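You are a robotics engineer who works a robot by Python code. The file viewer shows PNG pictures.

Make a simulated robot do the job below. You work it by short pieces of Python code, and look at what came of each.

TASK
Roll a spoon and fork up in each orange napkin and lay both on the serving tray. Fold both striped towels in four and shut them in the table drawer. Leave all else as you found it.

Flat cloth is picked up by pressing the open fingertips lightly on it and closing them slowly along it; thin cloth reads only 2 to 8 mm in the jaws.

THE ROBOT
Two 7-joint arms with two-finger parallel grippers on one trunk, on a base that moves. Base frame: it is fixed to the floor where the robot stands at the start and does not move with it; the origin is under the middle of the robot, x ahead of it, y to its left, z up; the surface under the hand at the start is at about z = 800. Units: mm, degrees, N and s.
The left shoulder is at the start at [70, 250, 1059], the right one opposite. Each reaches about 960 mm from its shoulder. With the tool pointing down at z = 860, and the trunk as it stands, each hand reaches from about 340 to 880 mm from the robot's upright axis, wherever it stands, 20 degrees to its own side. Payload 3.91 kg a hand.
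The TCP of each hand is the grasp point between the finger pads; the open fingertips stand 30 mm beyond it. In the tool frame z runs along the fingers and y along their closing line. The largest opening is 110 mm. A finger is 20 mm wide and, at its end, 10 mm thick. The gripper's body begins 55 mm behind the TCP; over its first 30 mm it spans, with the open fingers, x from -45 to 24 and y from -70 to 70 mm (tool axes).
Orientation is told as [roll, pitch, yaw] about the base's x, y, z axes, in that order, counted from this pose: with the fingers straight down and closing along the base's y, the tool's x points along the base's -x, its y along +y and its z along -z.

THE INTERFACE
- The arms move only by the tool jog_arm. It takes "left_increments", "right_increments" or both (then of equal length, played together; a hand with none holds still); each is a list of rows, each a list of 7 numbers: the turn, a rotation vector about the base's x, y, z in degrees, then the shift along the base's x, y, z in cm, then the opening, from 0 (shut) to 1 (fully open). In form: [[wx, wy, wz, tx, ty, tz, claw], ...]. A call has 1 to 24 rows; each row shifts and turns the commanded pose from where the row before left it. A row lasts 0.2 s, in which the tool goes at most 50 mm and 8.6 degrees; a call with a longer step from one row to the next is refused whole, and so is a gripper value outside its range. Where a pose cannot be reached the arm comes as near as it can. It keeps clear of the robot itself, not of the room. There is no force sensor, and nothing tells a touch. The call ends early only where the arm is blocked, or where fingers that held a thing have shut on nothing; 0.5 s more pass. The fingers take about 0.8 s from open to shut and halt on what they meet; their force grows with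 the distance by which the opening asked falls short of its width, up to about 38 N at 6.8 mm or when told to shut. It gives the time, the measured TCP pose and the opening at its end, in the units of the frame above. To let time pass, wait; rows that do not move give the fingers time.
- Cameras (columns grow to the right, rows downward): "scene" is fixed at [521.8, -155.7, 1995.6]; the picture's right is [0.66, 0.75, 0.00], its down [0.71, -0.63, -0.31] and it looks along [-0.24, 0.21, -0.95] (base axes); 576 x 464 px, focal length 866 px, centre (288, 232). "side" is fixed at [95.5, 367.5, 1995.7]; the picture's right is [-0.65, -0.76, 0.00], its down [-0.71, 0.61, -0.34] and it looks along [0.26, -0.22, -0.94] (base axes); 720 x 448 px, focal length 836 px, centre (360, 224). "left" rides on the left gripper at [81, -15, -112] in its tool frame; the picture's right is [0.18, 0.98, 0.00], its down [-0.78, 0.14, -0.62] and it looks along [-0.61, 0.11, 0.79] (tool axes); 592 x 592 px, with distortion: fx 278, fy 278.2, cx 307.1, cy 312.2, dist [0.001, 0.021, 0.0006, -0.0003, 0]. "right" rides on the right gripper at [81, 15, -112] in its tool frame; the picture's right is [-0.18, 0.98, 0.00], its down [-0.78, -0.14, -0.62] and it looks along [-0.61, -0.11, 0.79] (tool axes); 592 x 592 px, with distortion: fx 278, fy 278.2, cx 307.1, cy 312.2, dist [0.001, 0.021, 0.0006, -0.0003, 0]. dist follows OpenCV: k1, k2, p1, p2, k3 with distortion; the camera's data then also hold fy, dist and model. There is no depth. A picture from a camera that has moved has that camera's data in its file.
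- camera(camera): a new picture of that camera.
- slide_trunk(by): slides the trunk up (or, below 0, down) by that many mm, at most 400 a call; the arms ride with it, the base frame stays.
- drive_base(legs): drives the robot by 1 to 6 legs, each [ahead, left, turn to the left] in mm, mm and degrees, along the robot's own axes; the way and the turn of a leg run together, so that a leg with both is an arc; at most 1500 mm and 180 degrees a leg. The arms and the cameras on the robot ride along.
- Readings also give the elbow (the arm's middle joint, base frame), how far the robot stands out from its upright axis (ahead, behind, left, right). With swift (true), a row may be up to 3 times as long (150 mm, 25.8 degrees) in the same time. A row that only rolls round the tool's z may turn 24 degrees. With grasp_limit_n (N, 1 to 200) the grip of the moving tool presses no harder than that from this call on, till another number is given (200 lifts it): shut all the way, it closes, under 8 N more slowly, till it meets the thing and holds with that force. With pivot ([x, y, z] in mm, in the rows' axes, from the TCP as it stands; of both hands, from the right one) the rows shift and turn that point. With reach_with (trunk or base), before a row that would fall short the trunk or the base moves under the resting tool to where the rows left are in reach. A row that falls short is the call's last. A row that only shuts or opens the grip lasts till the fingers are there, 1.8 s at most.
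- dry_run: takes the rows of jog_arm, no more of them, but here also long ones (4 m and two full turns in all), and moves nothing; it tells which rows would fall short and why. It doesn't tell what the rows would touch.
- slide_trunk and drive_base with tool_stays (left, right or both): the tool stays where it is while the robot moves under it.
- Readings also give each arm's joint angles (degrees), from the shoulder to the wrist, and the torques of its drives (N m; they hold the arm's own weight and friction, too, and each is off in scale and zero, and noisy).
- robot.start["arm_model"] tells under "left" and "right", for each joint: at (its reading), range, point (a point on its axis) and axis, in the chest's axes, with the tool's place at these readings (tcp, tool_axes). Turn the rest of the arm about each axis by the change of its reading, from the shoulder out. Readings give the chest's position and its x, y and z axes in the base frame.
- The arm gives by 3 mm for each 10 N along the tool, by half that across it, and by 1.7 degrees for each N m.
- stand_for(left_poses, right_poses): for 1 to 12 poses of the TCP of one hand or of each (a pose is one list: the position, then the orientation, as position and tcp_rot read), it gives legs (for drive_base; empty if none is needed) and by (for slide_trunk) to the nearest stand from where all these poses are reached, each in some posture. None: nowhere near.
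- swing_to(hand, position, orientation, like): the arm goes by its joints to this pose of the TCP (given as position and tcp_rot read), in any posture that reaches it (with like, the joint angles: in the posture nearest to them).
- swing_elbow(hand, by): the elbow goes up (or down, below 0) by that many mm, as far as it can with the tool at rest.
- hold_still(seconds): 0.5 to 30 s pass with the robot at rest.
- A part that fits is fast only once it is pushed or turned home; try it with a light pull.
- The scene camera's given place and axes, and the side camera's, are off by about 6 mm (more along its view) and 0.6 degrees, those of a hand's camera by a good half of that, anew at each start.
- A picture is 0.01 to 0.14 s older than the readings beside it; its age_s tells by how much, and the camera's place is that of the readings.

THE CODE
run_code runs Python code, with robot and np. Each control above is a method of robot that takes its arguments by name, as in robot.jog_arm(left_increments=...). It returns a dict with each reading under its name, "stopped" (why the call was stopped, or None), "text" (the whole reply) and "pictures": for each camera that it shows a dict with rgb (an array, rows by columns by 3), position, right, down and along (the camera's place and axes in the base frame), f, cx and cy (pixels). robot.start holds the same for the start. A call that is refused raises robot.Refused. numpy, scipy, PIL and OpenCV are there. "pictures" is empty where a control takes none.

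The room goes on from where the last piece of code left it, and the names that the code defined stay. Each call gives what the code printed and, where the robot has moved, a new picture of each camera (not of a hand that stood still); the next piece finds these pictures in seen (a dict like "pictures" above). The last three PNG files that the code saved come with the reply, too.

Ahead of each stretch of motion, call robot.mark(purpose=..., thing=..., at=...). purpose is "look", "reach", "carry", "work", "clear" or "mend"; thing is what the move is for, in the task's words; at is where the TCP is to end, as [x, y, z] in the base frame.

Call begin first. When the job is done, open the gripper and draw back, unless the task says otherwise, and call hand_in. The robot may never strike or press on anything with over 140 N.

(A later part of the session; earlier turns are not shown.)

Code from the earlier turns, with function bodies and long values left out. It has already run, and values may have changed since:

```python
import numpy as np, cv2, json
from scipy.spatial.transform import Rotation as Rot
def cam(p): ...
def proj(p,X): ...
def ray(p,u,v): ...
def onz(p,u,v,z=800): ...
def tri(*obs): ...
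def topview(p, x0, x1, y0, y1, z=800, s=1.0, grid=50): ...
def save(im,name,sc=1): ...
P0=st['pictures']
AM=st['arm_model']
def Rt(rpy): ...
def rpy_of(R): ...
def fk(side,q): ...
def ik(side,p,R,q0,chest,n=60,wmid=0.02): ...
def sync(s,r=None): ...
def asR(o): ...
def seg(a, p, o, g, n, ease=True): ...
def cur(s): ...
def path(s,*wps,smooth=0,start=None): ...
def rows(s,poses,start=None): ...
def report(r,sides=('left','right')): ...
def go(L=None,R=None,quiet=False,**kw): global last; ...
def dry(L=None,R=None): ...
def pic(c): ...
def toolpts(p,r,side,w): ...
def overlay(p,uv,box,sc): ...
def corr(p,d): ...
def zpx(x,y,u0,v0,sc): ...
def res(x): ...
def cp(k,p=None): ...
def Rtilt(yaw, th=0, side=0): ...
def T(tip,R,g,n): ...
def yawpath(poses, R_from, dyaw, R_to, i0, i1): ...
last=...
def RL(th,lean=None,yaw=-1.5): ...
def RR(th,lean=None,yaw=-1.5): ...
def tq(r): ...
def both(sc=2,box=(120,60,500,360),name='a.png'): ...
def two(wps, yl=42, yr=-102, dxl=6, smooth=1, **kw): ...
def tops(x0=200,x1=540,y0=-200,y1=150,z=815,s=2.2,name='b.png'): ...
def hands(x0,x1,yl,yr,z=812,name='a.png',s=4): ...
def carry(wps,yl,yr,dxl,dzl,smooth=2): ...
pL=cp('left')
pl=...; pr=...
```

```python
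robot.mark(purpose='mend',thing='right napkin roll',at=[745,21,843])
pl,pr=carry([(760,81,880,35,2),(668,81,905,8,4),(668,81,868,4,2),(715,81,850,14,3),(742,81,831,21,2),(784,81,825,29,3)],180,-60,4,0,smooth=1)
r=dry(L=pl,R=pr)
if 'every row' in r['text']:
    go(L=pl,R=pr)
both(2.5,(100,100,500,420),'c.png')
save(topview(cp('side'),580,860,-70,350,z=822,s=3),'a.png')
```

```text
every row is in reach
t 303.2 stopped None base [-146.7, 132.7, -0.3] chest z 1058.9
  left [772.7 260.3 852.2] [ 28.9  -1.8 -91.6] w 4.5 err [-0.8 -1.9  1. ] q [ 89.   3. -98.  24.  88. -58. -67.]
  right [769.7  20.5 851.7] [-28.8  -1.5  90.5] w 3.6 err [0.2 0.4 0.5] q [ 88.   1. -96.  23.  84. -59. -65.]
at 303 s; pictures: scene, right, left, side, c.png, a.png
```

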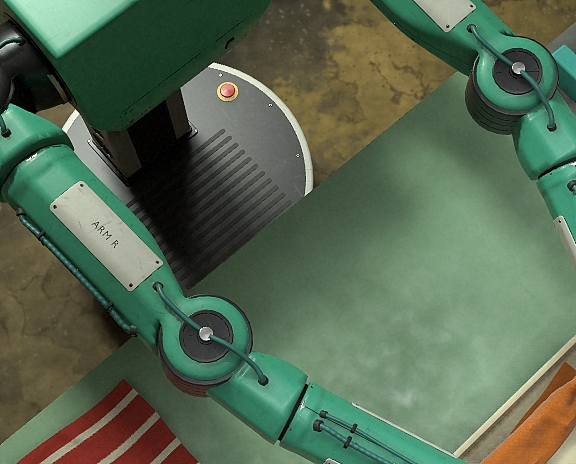

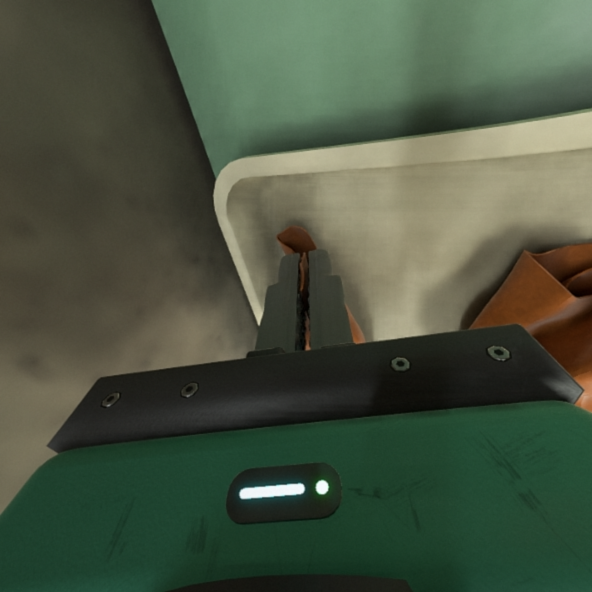

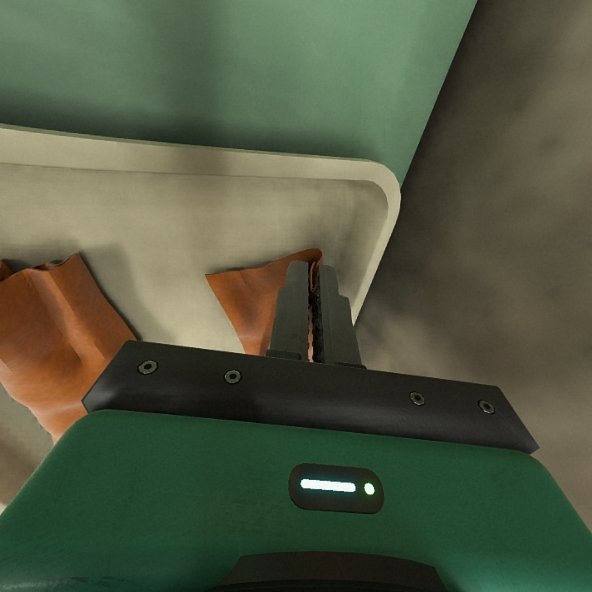

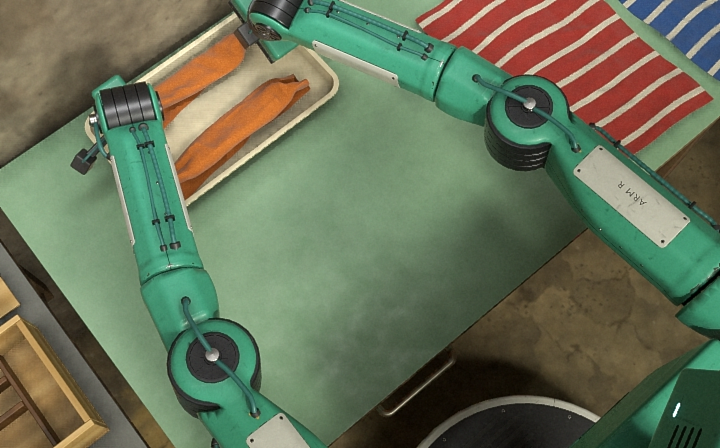

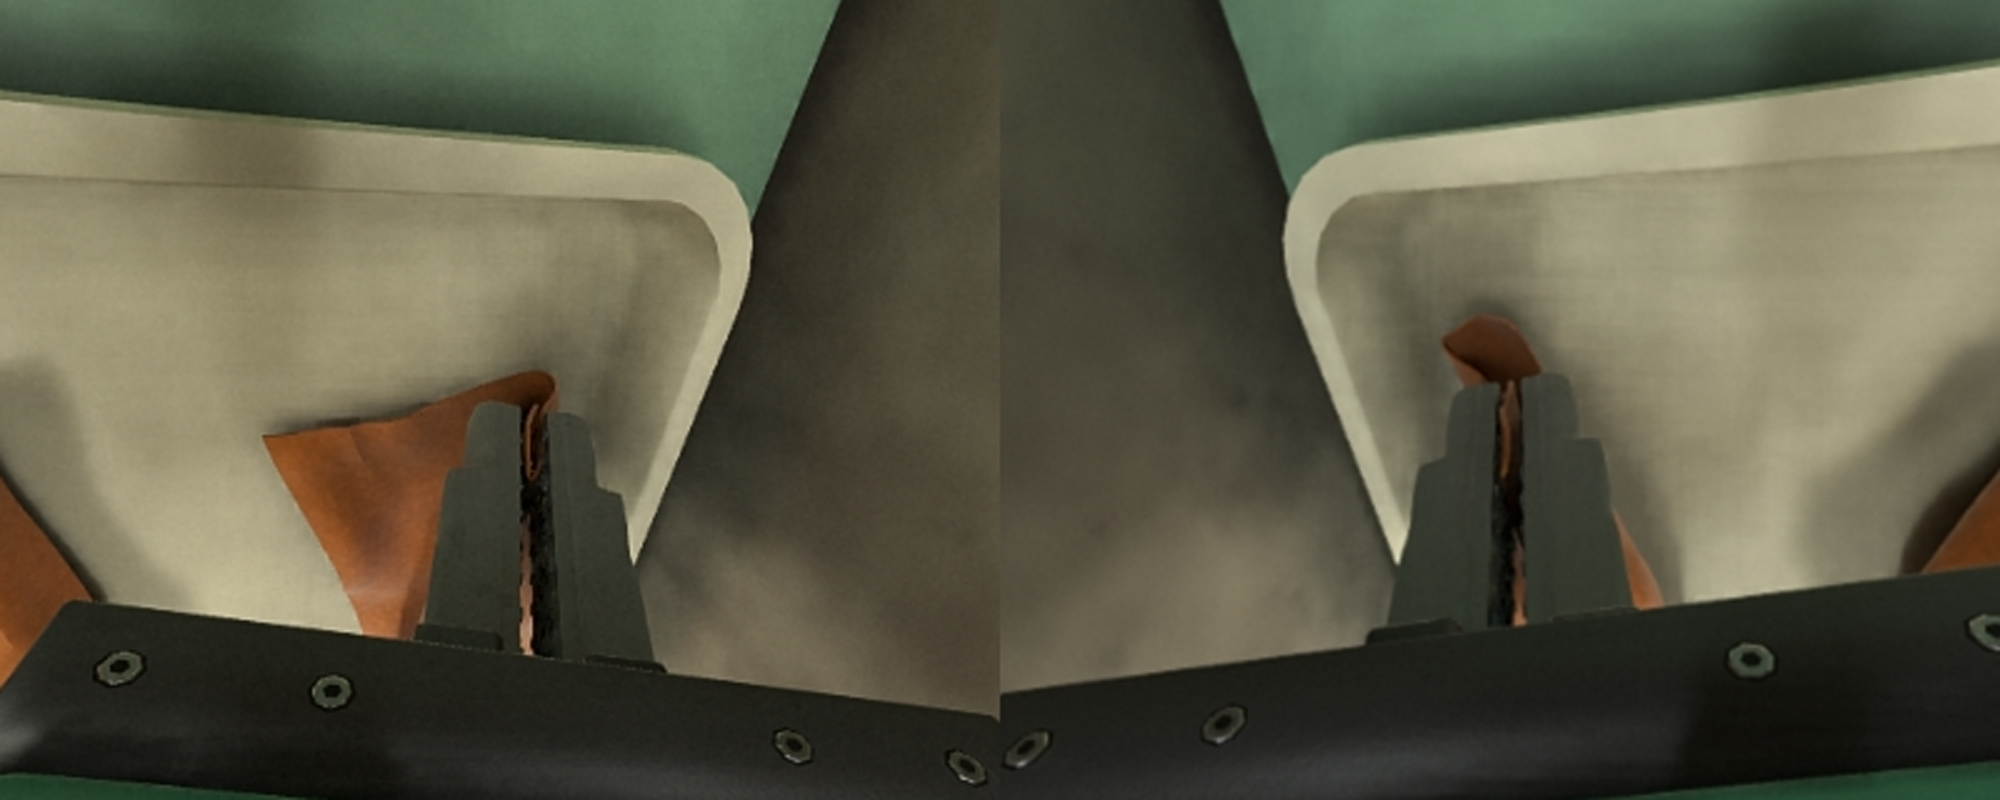

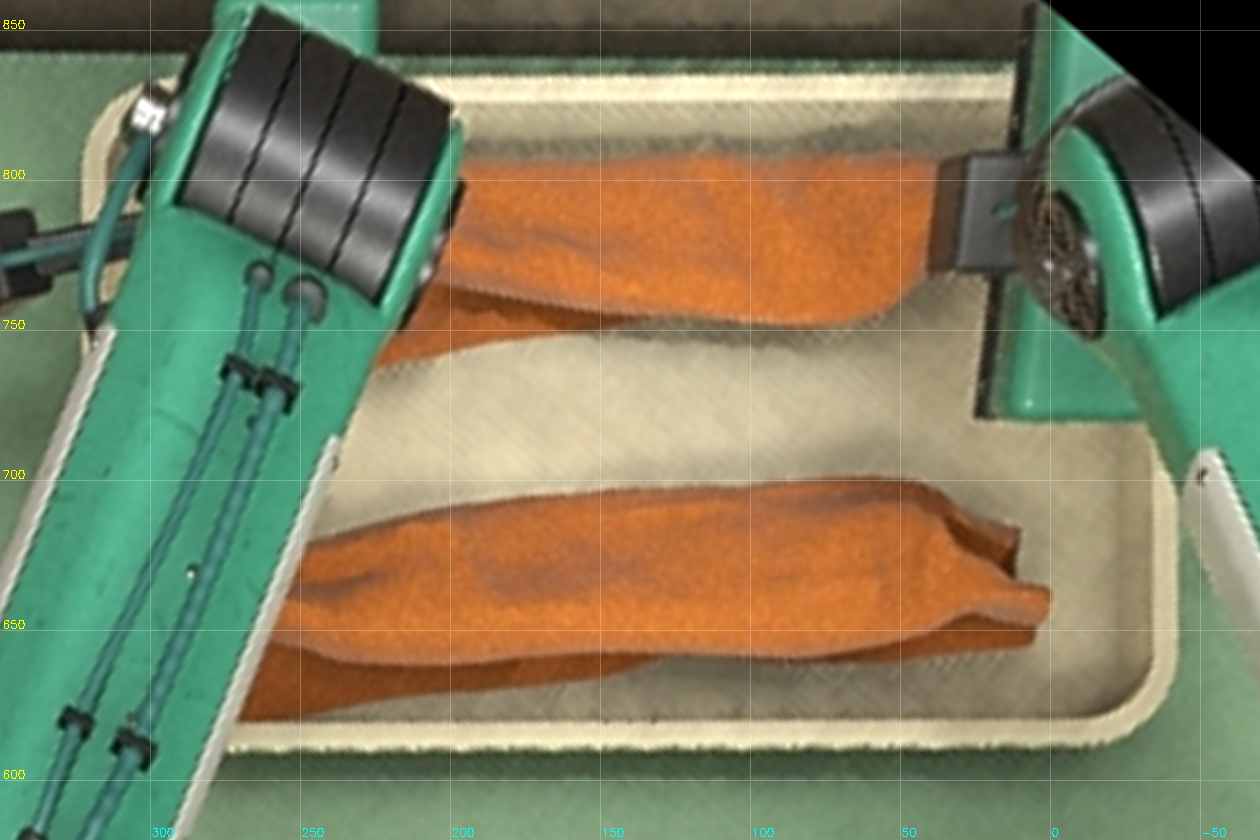

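```python
pl,pr=carry([(775,81,821,41,3)],180,-60,4,0,smooth=0)
go(L=pl,R=pr,quiet=True)
robot.mark(purpose='clear',thing='right napkin roll',at=[600,21,990])
pl=path('left',T([782,261,824],RL(41,yaw=-0.5),16,3),T([752,266,862],RL(41,yaw=-0.5),18,4))
pr=path('right',T([778,21,824],RR(41,yaw=-0.5),16,3),T([748,16,862],RR(41,yaw=-0.5),18,4))
pl+=path('left',T([690,275,925],RL(30),24,3),T([540,290,985],RL(8),24,5),start=pl[-1],smooth=1)
pr+=path('right',T([686,0,925],RR(30),24,3),T([540,-60,985],RR(8),24,5),start=pr[-1],smooth=1)
go(L=pl,R=pr)
save(topview(cp('side'),580,860,-70,350,z=822,s=3),'a.png')
both(1.6,(0,0,592,592),'c.png')
```

```text
t 308.5 stopped None base [-146.6, 132.7, -0.3] chest z 1059.1
  left [ 535.2  289.9 1015. ] [  8.3  -2.2 -91.7] w 24.0 err [-0.7 -1.3  0.3] q [ 113.   31. -103.   83.  104.  -84.  -41.]
  right [ 535.5  -61.8 1014.9] [-8.3 -2.  88.9] w 22.8 err [-0.3 -0.9  0.2] q [110.  34. -99.  84. 101. -87. -41.]
at 309 s; pictures: scene, right, left, side, a.png, c.png
```

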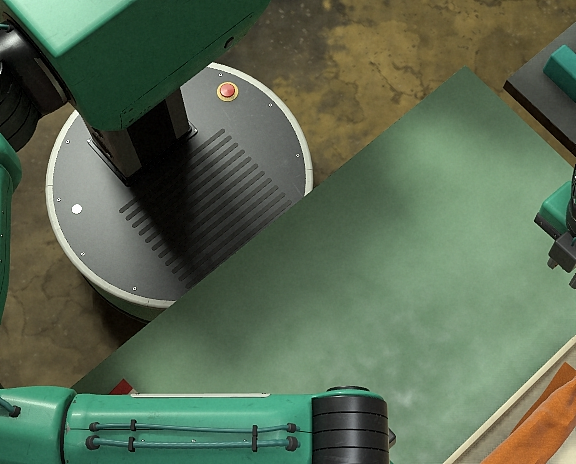

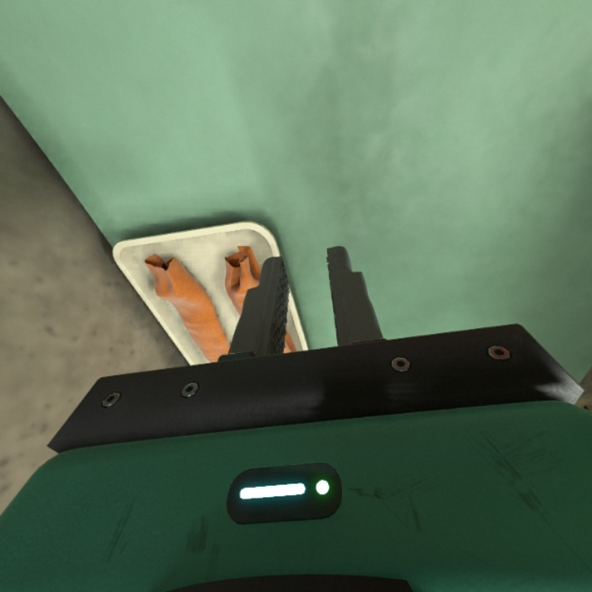

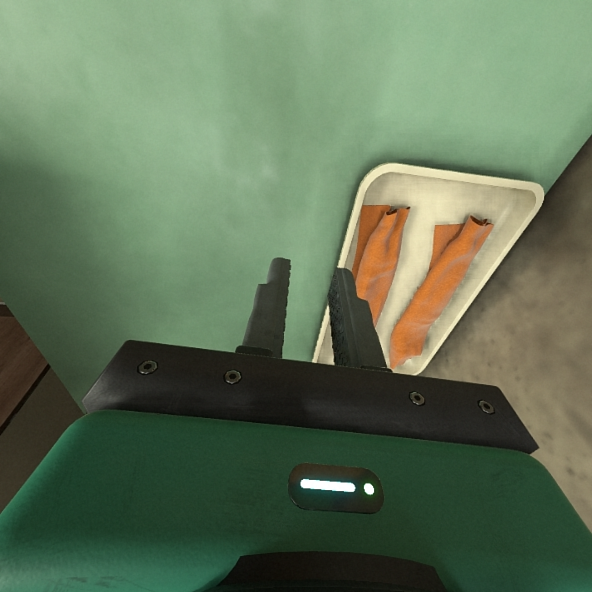

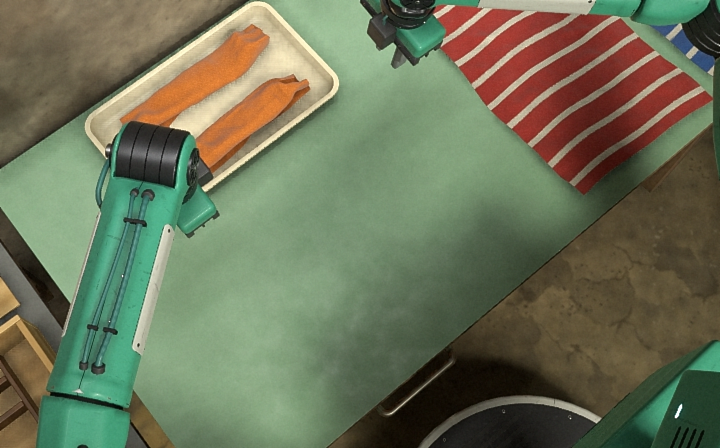

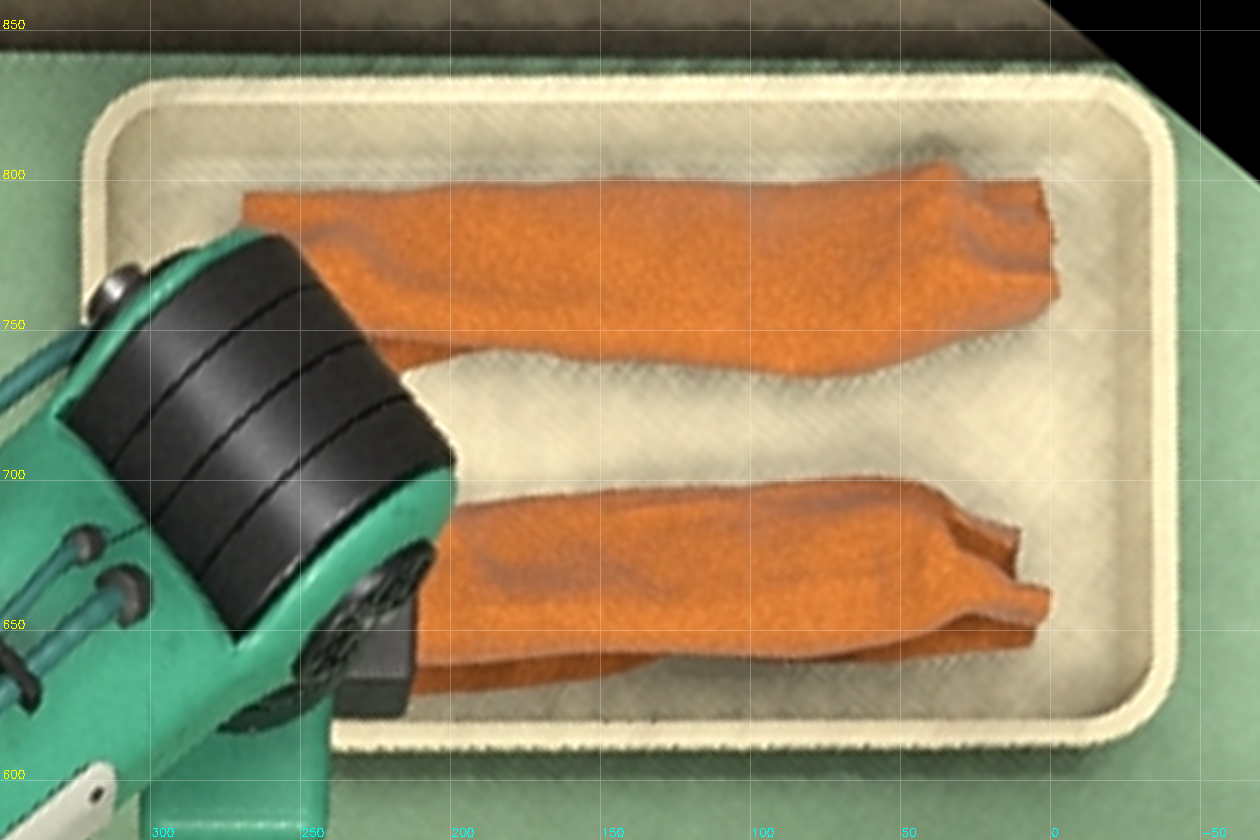

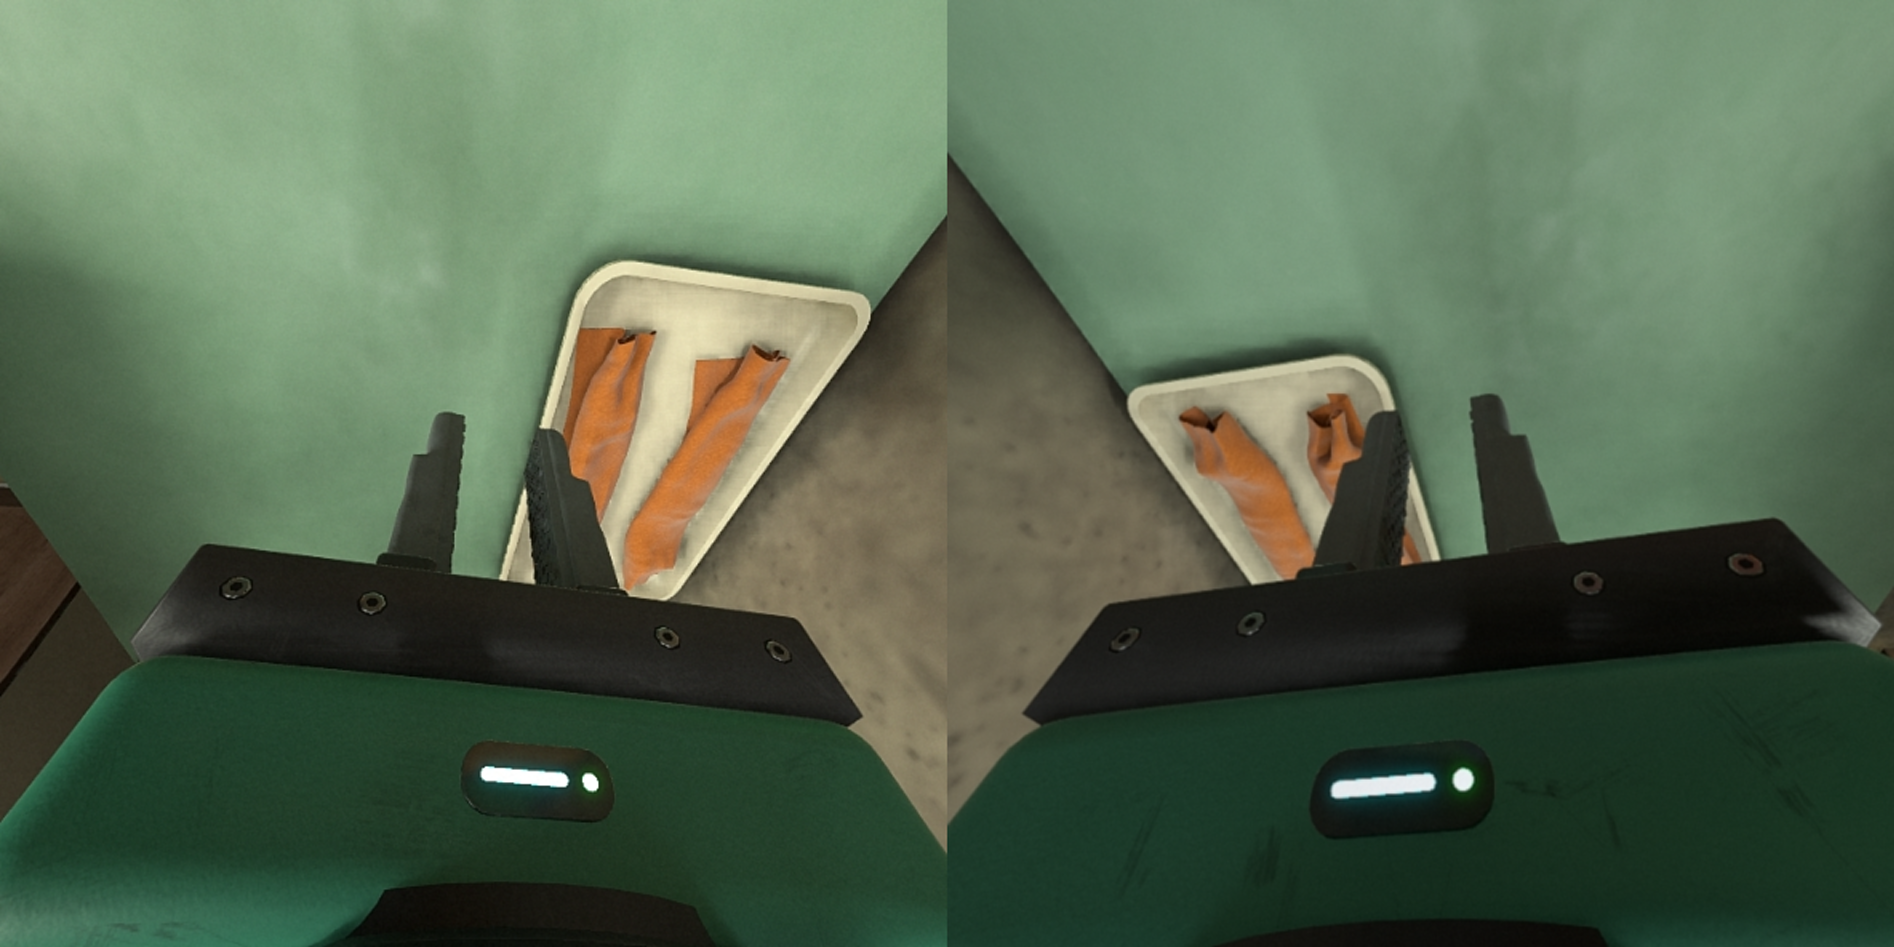

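```python
r=robot.camera(camera='left');print(r['text'][:900])
save(pL['rgb'][180:520,0:260],'a.png',3)
save(pic('left')['rgb'][260:560,0:200],'b.png',3)
save(np.hstack([P0['right']['rgb'],P0['left']['rgb']]),'c.png',1.5)
print(pL['position'],cp('left')['position'],P0['right']['position'],P0['left']['position'])
```

```text
taken
[ 529.42671503  139.94265061 1240.57596294] [ 505.73334625  376.93862902 1120.65588852] [ 495.2   10.2 1092.1] [ 377.6  412.  1135.7]
at 309 s; pictures: a.png, b.png, c.png
```

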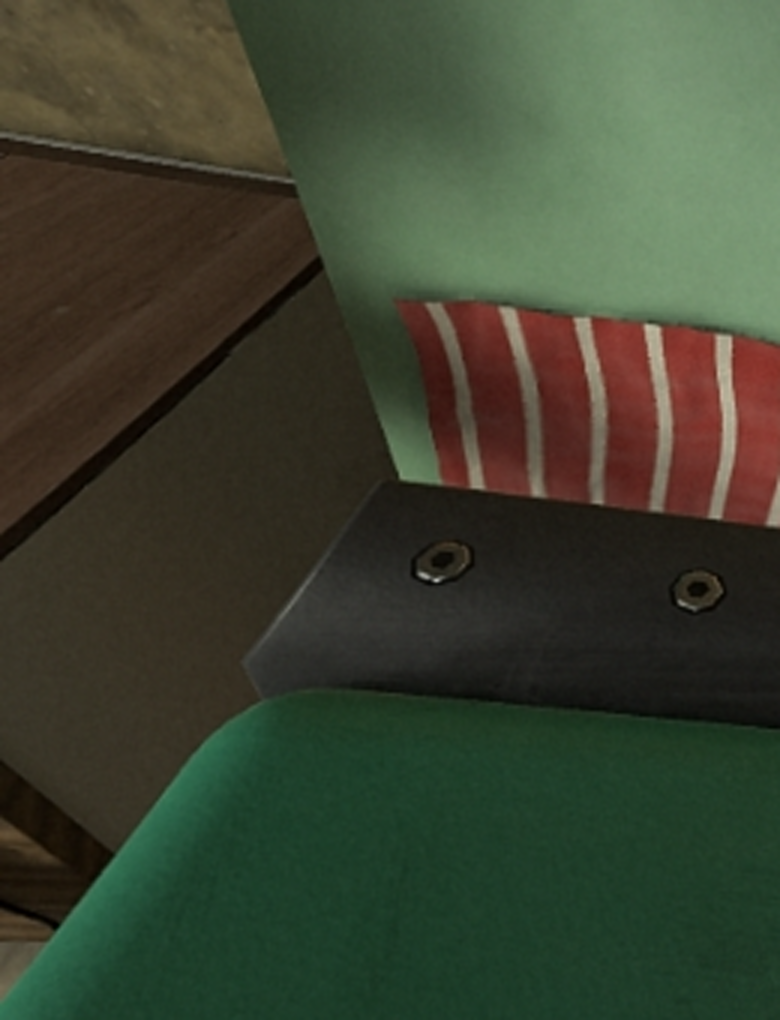

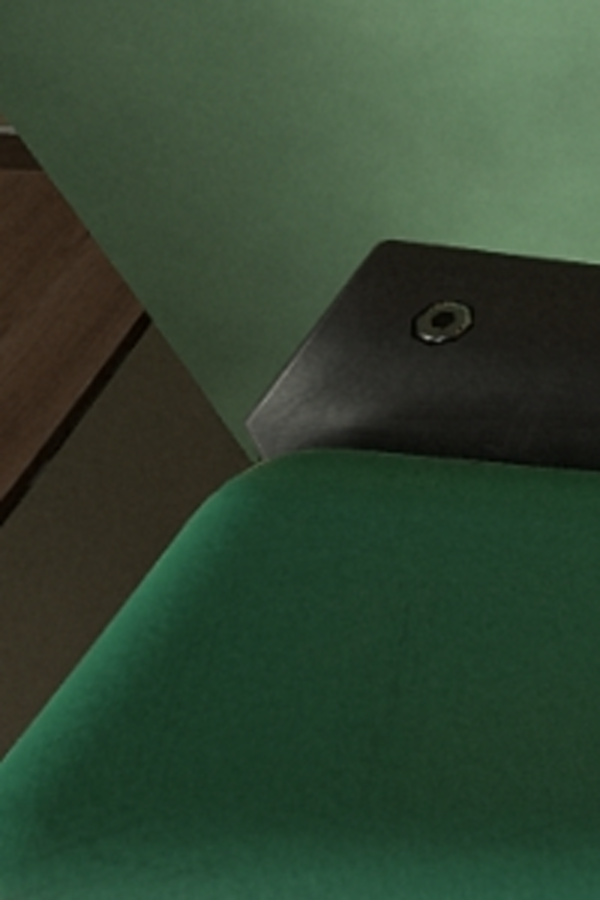

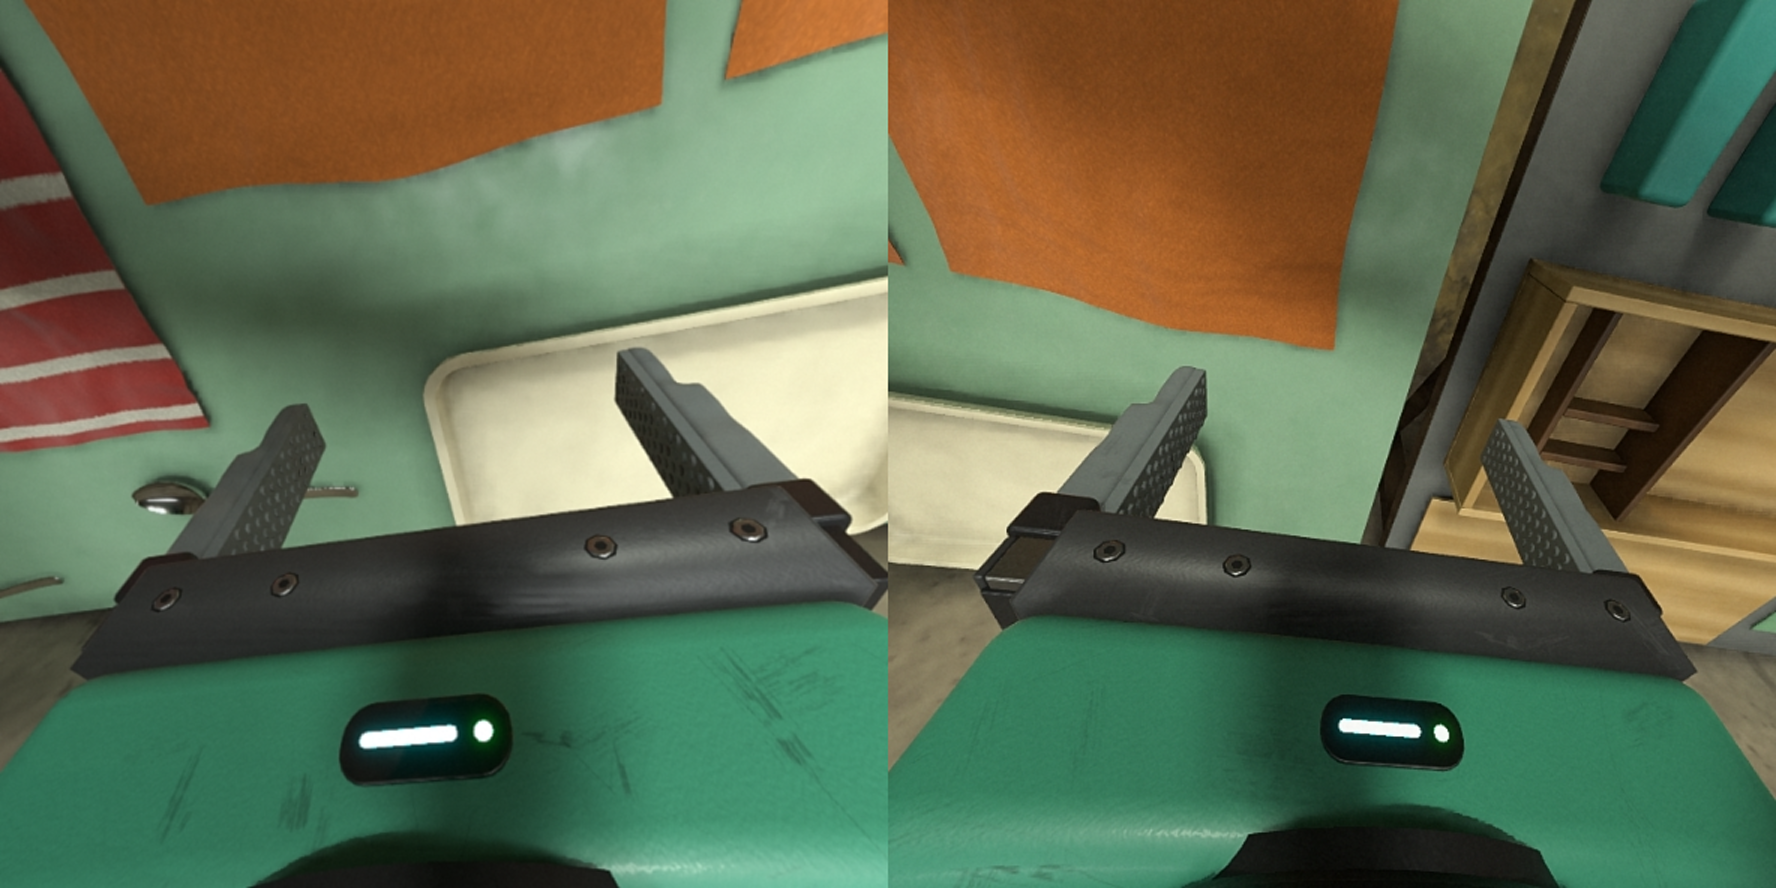

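```python
for uv in [(0,224.3),(50,232),(98.3,240)]: print('foot',onz(pL,*uv,0).round())
pl_=cp('left');print('foot now',onz(pl_,3,260+127/3,0).round())
# other edge (vertical?) : intersect with y planes
def ony(p,u,v,y):
    C,r=ray(p,u,v);return C+r*(y-C[1])/r[1]
def onx(p,u,v,x):
    C,r=ray(p,u,v);return C+r*(x-C[0])/r[0]
for uv in [(0,180+550/3),(320/3,180+260/3)]: print('edge',ony(pL,*uv,-600).round(),ony(pL,*uv,-900).round())
for uv in [(0,260+515/3),(148/3,260+315/3)]: print('edge now',ony(pl_,*uv,-600).round(),ony(pl_,*uv,-900).round())
save(pic('side')['rgb'][80:448,330:720],'a.png',3)
print(last['stands out'])
```

```text
foot [-787. -589.    0.]
foot [-591. -590.    0.]
foot [-387. -595.    0.]
foot now [-547. -586.    0.]
edge [-231. -600.  728.] [-539. -900.  520.]
edge [-243. -600.  202.] [-557. -900. -220.]
edge now [-225. -600.  587.] [-450. -900.  423.]
edge now [-229. -600.  336.] [-455. -900.   95.]
[730.0, 290.0, 520.0, 540.0]
at 309 s; pictures: a.png
```

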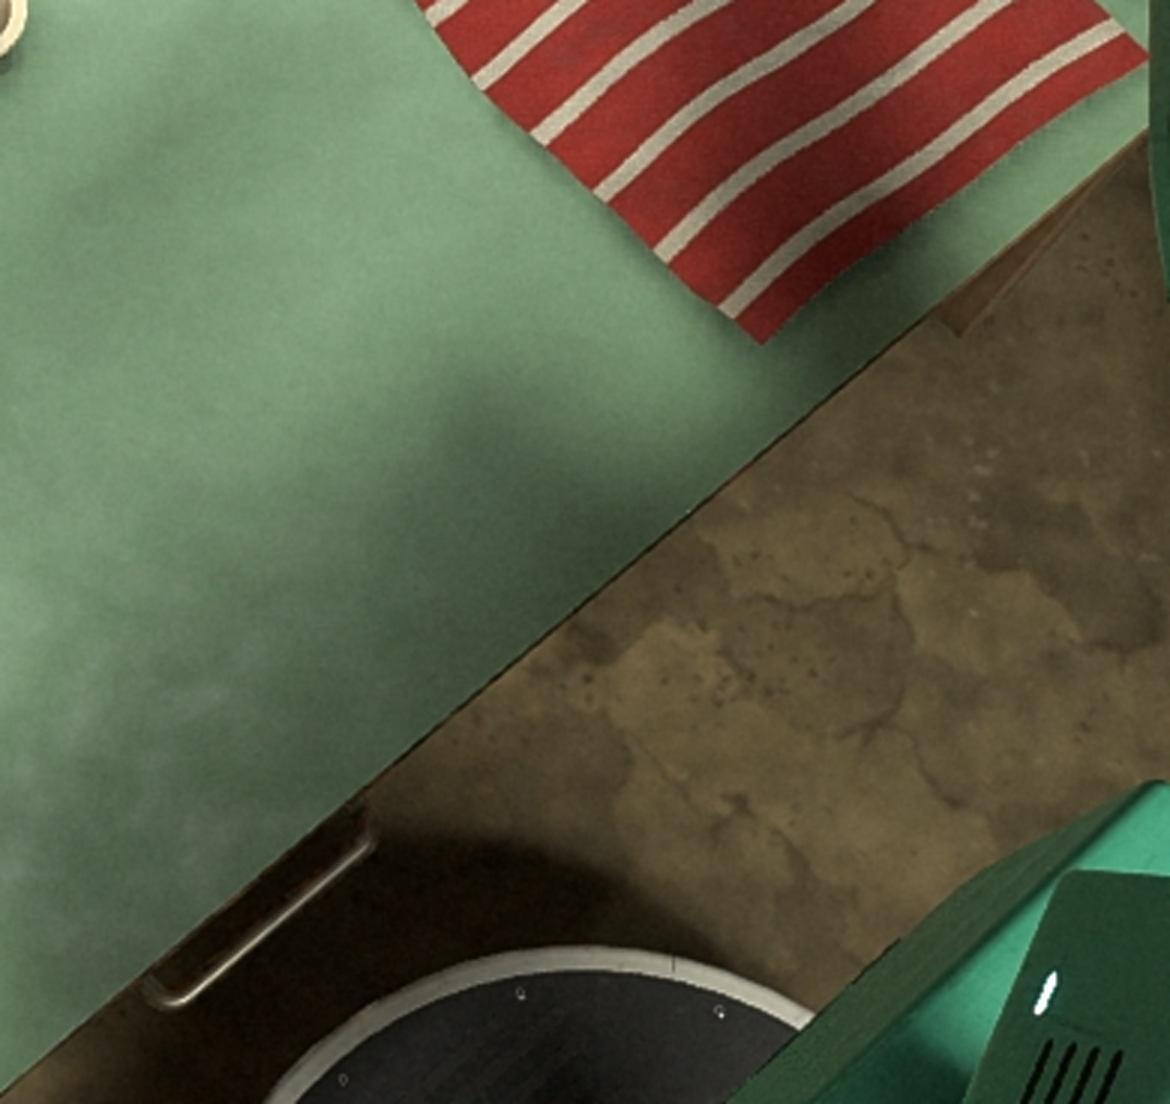

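```python
for uv in [(0,180+760/3),(110/3,180+855/3),(0,180+830/3),(0,180+905/3),(55/3,180+925/3),(0,180+940/3)]:
    print(uv,onx(pL,*uv,-232).round(),onz(pL,*uv,800).round(),onz(pL,*uv,900).round())
ps=cp('side')
print('leg',onz(ps,330+960/3,80+337/3,0).round(),onz(ps,330+938/3,80+316/3,0).round())
for z in (760,740,720,700):
    print(z,onz(ps,330+175/3,80+1003/3,z).round(),onz(ps,330+370/3,80+843/3,z).round(),'roots',onz(ps,330+150/3,80+978/3,z).round(),onz(ps,330+357/3,80+810/3,z).round())
print(json.dumps(AM['right'])[:1500] if 'right' in AM else AM.keys())
save(pL['rgb'][380:592,0:160],'a.png',4)
save(P0['side']['rgb'],'b.png',2);save(P0['scene']['rgb'],'c.png',2)
```

```text
(0, 433.33333333333337) [-232. -783.  834.] [-296. -860.  800.] [-109. -633.  900.]
(36.666666666666664, 465.0) [ -232. -1006.   834.] [ -296. -1102.   800.] [-108. -820.  900.]
(0, 456.6666666666667) [-232. -847.  871.] [ -377. -1035.   800.] [-172. -768.  900.]
(0, 481.6666666666667) [-232. -917.  910.] [ -485. -1269.   800.] [-255. -949.  900.]
(18.333333333333332, 488.3333333333333) [ -232. -1005.   900.] [ -457. -1343.   800.] [ -233. -1007.   900.]
(0, 493.3333333333333) [-232. -951.  929.] [ -546. -1401.   800.] [ -302. -1051.   900.]
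leg [ 229. -728.    0.] [ 255. -727.    0.]
760 [184. 237. 760.] [181. 112. 760.] roots [201. 239. 760.] [197. 106. 760.]
740 [185. 235. 740.] [182. 108. 740.] roots [203. 237. 740.] [199. 102. 740.]
720 [187. 233. 720.] [183. 104. 720.] roots [204. 234. 720.] [200.  98. 720.]
700 [188. 231. 700.] [185. 100. 700.] roots [206. 232. 700.] [202.  93. 700.]
{"at": [99.52, 17.75, -85.9, 90.74, -80.73, 96.96, -106.3], "range": [[-66.0, 170.0], [-23.0, 147.0], [-147.0, 147.0], [2.0, 144.0], [-164.0, 164.0], [-115.0, 115.0], [-172.0, 172.0]], "point": [[66.2, -176.0, 0.3], [66.2, -251.6, 0.2], [178.9, -288.2, 19.4], [447.4, -354.6, 66.8], [498.9, -247.6, 84.4], [568.2, -7.7, 114.9], [568.3, -7.7, 59.9]], "axis": [[0.0, -1.0, -0.0015], [0.1689, 0.0015, -0.9856], [0.9387, -0.3051, 0.1604], [-0.19, -0.0696, 0.9793], [0.2755, 0.9536, 0.1213], [-0.9606, 0.2778, -0.0021], [0.002, -0.0006, -1.0]], "slides": [false, false, false, false, false, false, false], "tcp": [568.6, -7.8, -75.1], "tool_axes": [[-1.0, -0.0029, -0.002], [-0.0029, 1.0, -0.0006], [0.002, -0.0006, -1.0]]}
at 309 s; pictures: a.png, b.png, c.png
```

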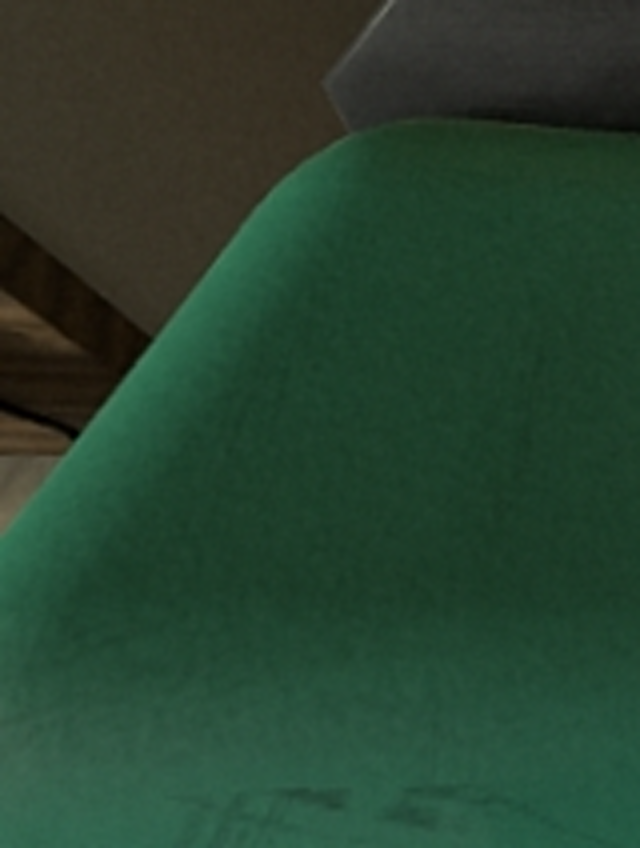

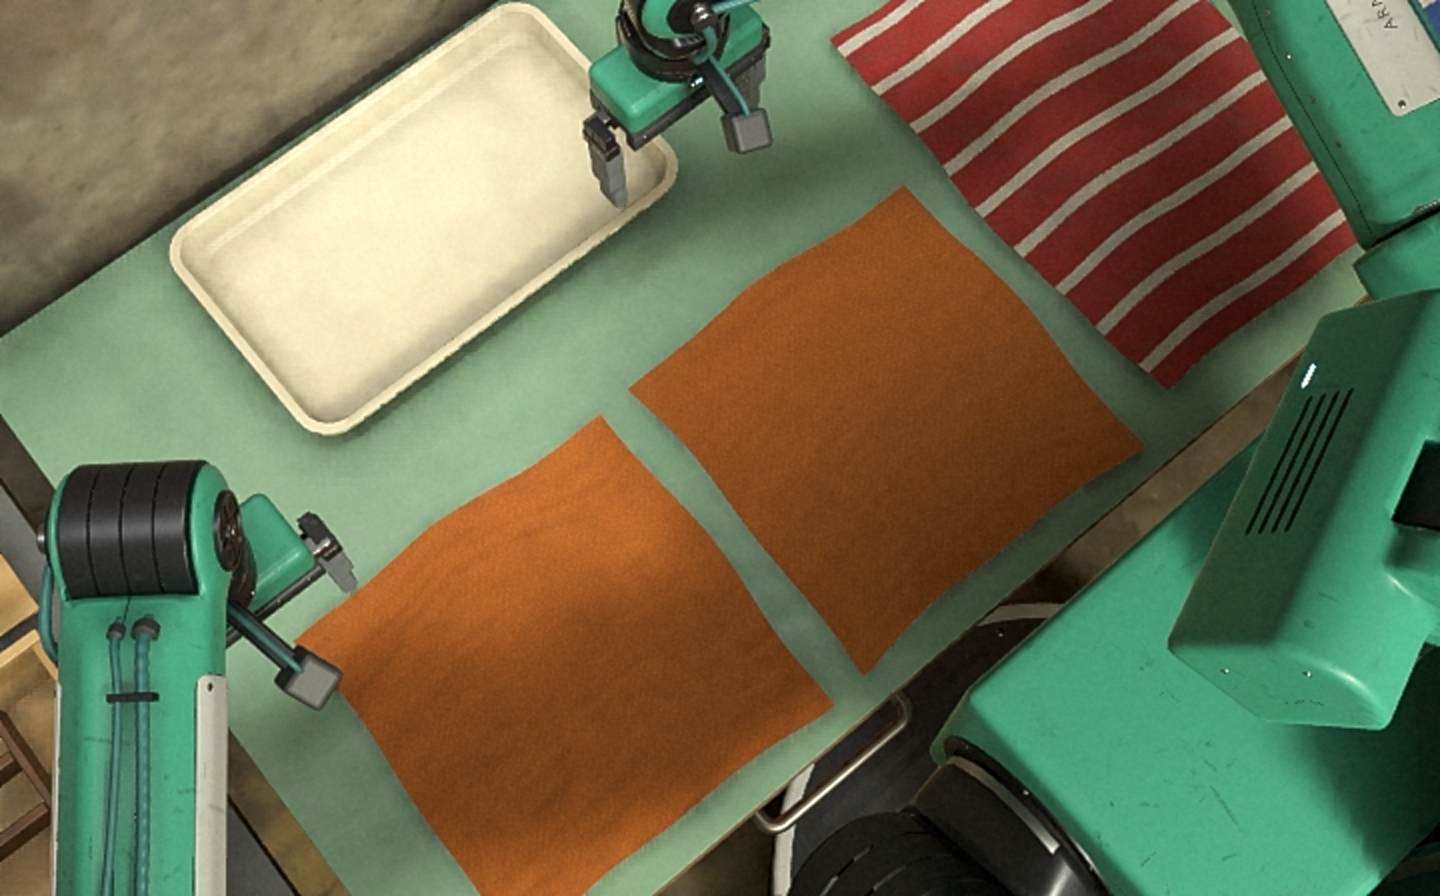

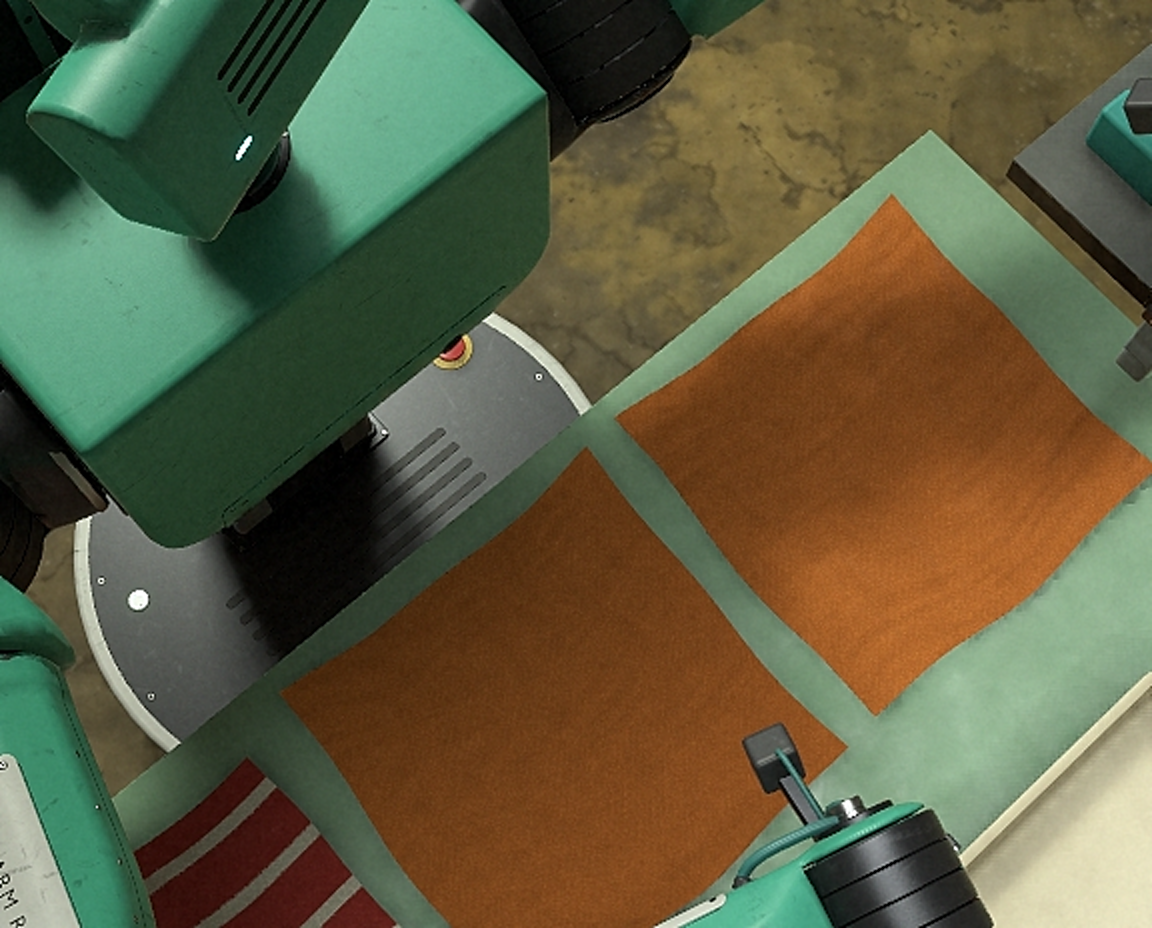

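```python
sc_=cp('scene')
print([onz(sc_,u,v,0).round()[:2].tolist() for u,v in [(0,0),(288,0),(400,0),(0,232),(0,350)]])
save(np.hstack([topview(sc_,-1000,300,-700,900,z=0,s=0.55,grid=100),topview(pL,-1000,300,-700,900,z=0,s=0.55,grid=100)]),'a.png')
def Rz(a): return Rot.from_euler('z',a,degrees=True).as_matrix()
def ikb(side,tip,R,base,q0,cz=1059):
    bx,by,h=base;M=Rz(-h)
    p=M@(np.array(tip,float)-30*R[:,2]-np.array([bx,by,0]))
    q,ep,er,pts=ik(side,p,M@R,q0,np.array([5,0,cz]))
    return q,ep,er
qL=np.array(last['left_joint angles']);qR=np.array(last['right_joint angles'])
def margin(side,q):
    lo,hi=np.array(AM[side]['range']).T
    return np.minimum(q-lo,hi-q).min()
out=[]
for bx in (-160,-130,-100):
  for by in (-180,-220,-260):
    for h in (-10,-20,-30,-40):
        bad=0;mm=99
        for y,z in ((-520,803),(-350,950),(-205,803)):
            for side,x,q0 in (('left',595,qL),('right',275,qR)):
                q,ep,er=ikb(side,[x,y,z],Rt([0,0,0]),(bx,by,h),q0)
                bad+=ep+er*5;mm=min(mm,margin(side,q))
        out.append((round(bad,1),round(mm,1),bx,by,h))
print(sorted(out,key=lambda o:(o[0]>2,-o[1] if o[0]<=2 else o[0]))[:12])
```

```text
[[-967.0, 141.0], [-458.0, 715.0], [-260.0, 939.0], [-435.0, -241.0], [-198.0, -410.0]]
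[(np.float64(0.0), np.float64(17.0), -100, -220, -20), (np.float64(0.0), np.float64(14.9), -100, -180, -30), (np.float64(0.0), np.float64(14.2), -130, -180, -30), (np.float64(0.0), np.float64(12.9), -100, -260, -20), (np.float64(0.0), np.float64(12.8), -130, -260, -20), (np.float64(0.0), np.float64(12.5), -160, -260, -20), (np.float64(0.0), np.float64(9.6), -130, -220, -20), (np.float64(0.0), np.float64(9.4), -100, -220, -30), (np.float64(0.0), np.float64(8.7), -130, -220, -30), (np.float64(0.0), np.float64(7.7), -160, -220, -30), (np.float64(0.0), np.float64(5.9), -100, -180, -40), (np.float64(0.0), np.float64(4.6), -130, -180, -40)]
at 309 s; pictures: a.png
```

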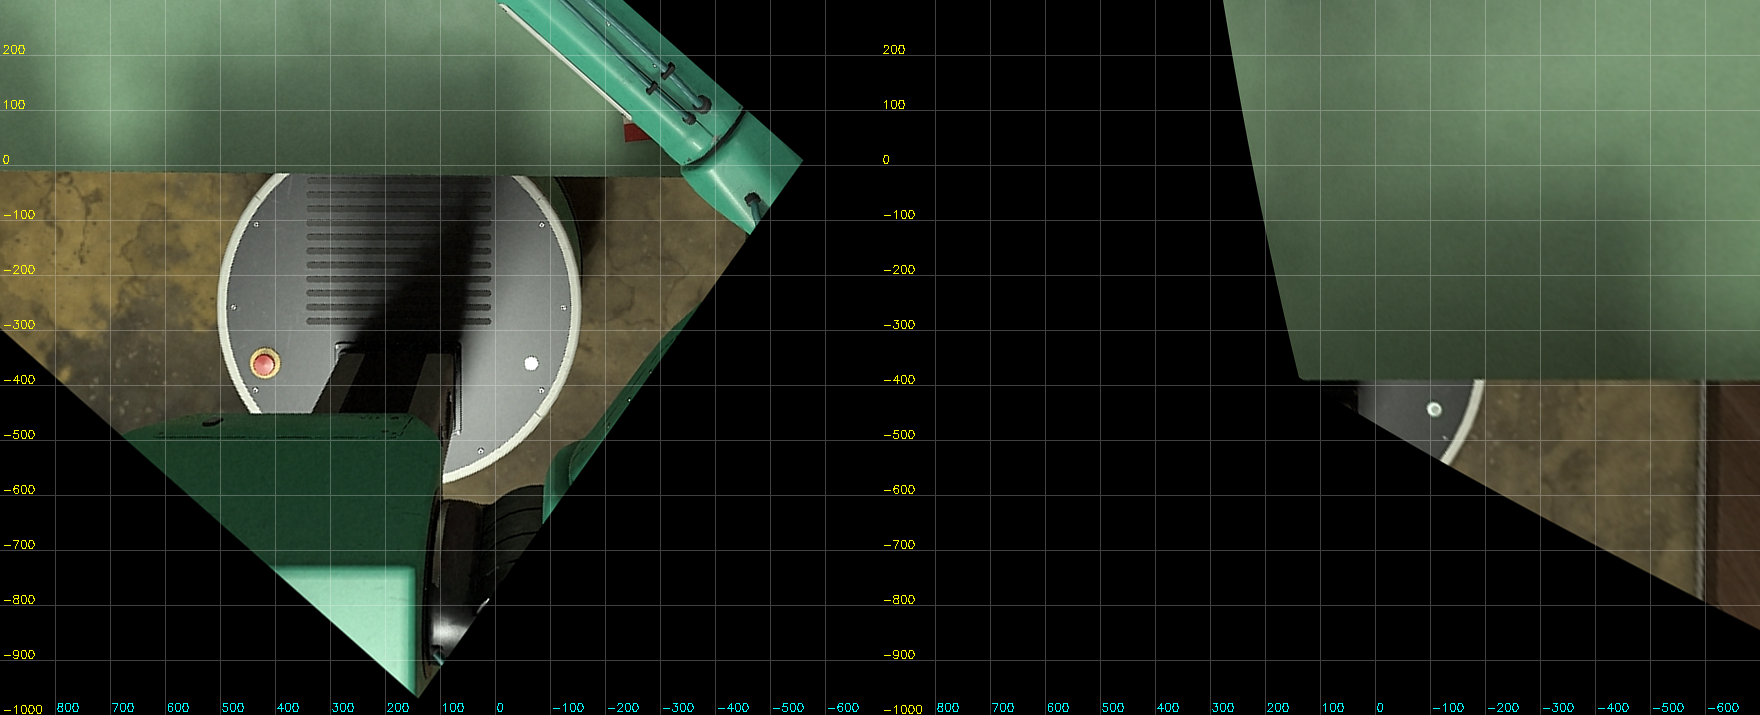

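```python
for base in [(-400,0,0),(-450,0,0),(-500,0,0),(-450,-60,0),(-400,-100,10)]:
    for th in (50,60):
        Rh=RL(th,lean=0,yaw=0);q0=qL;s_=''
        for x in (184,80,-20,-116):
            q,ep,er=ikb('left',np.array([x,170,740])+12*Rh[:,2],Rh,base,q0);q0=q
            s_+=' | %d: e%.0f m%.0f j4 %.0f'%(x,ep+5*er,margin('left',q),q[3])
        print(base,th,s_)
```

```text
(-400, 0, 0) 50  | 184: e0 m22 j4 122 | 80: e0 m7 j4 137 | -20: e64 m1 j4 143 | -116: e152 m1 j4 143
(-400, 0, 0) 60  | 184: e0 m21 j4 123 | 80: e0 m8 j4 136 | -20: e41 m1 j4 143 | -116: e105 m1 j4 143
(-450, 0, 0) 50  | 184: e0 m30 j4 114 | 80: e0 m14 j4 130 | -20: e0 m1 j4 143 | -116: e114 m1 j4 143
(-450, 0, 0) 60  | 184: e0 m29 j4 115 | 80: e0 m14 j4 130 | -20: e0 m2 j4 142 | -116: e80 m1 j4 143
(-500, 0, 0) 50  | 184: e0 m38 j4 106 | 80: e0 m21 j4 123 | -20: e0 m7 j4 137 | -116: e60 m1 j4 143
(-500, 0, 0) 60  | 184: e0 m37 j4 107 | 80: e0 m21 j4 123 | -20: e0 m8 j4 136 | -116: e37 m1 j4 143
(-450, -60, 0) 50  | 184: e0 m28 j4 116 | 80: e0 m12 j4 132 | -20: e21 m1 j4 143 | -116: e150 m1 j4 143
(-450, -60, 0) 60  | 184: e0 m27 j4 117 | 80: e0 m12 j4 132 | -20: e6 m1 j4 143 | -116: e108 m1 j4 143
(-400, -100, 10) 50  | 184: e0 m27 j4 117 | 80: e0 m12 j4 132 | -20: e31 m1 j4 143 | -116: e164 m1 j4 143
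(-400, -100, 10) 60  | 184: e0 m27 j4 117 | 80: e0 m12 j4 132 | -20: e15 m1 j4 143 | -116: e118 m1 j4 143
at 309 s; pictures: none, as the robot has not moved
```

```python
robot.mark(purpose='reach',thing='table drawer',at=[110,157,1015])
r=robot.drive_base(legs=[[-420,-135,0]]);last=r;sync('left');sync('right');report(r)
PA={k:cp(k) for k in ('left','right','side','scene')}
both(1.6,(0,0,592,592),'c.png')
```

```text
t 311.3 stopped None base [-566.9, 0.3, -0.5] chest z 1059.1
  left [ 115.   154.9 1013.9] [  8.2  -2.2 -92.1] w 24.0 err [0. 0. 0.] q [ 113.   31. -103.   83.  104.  -84.  -41.]
  right [ 113.3 -196.  1013.9] [-8.2 -2.  88.6] w 22.8 err [0. 0. 0.] q [110.  34. -99.  84. 101. -87. -41.]
at 311 s; pictures: scene, right, left, side, c.png
```

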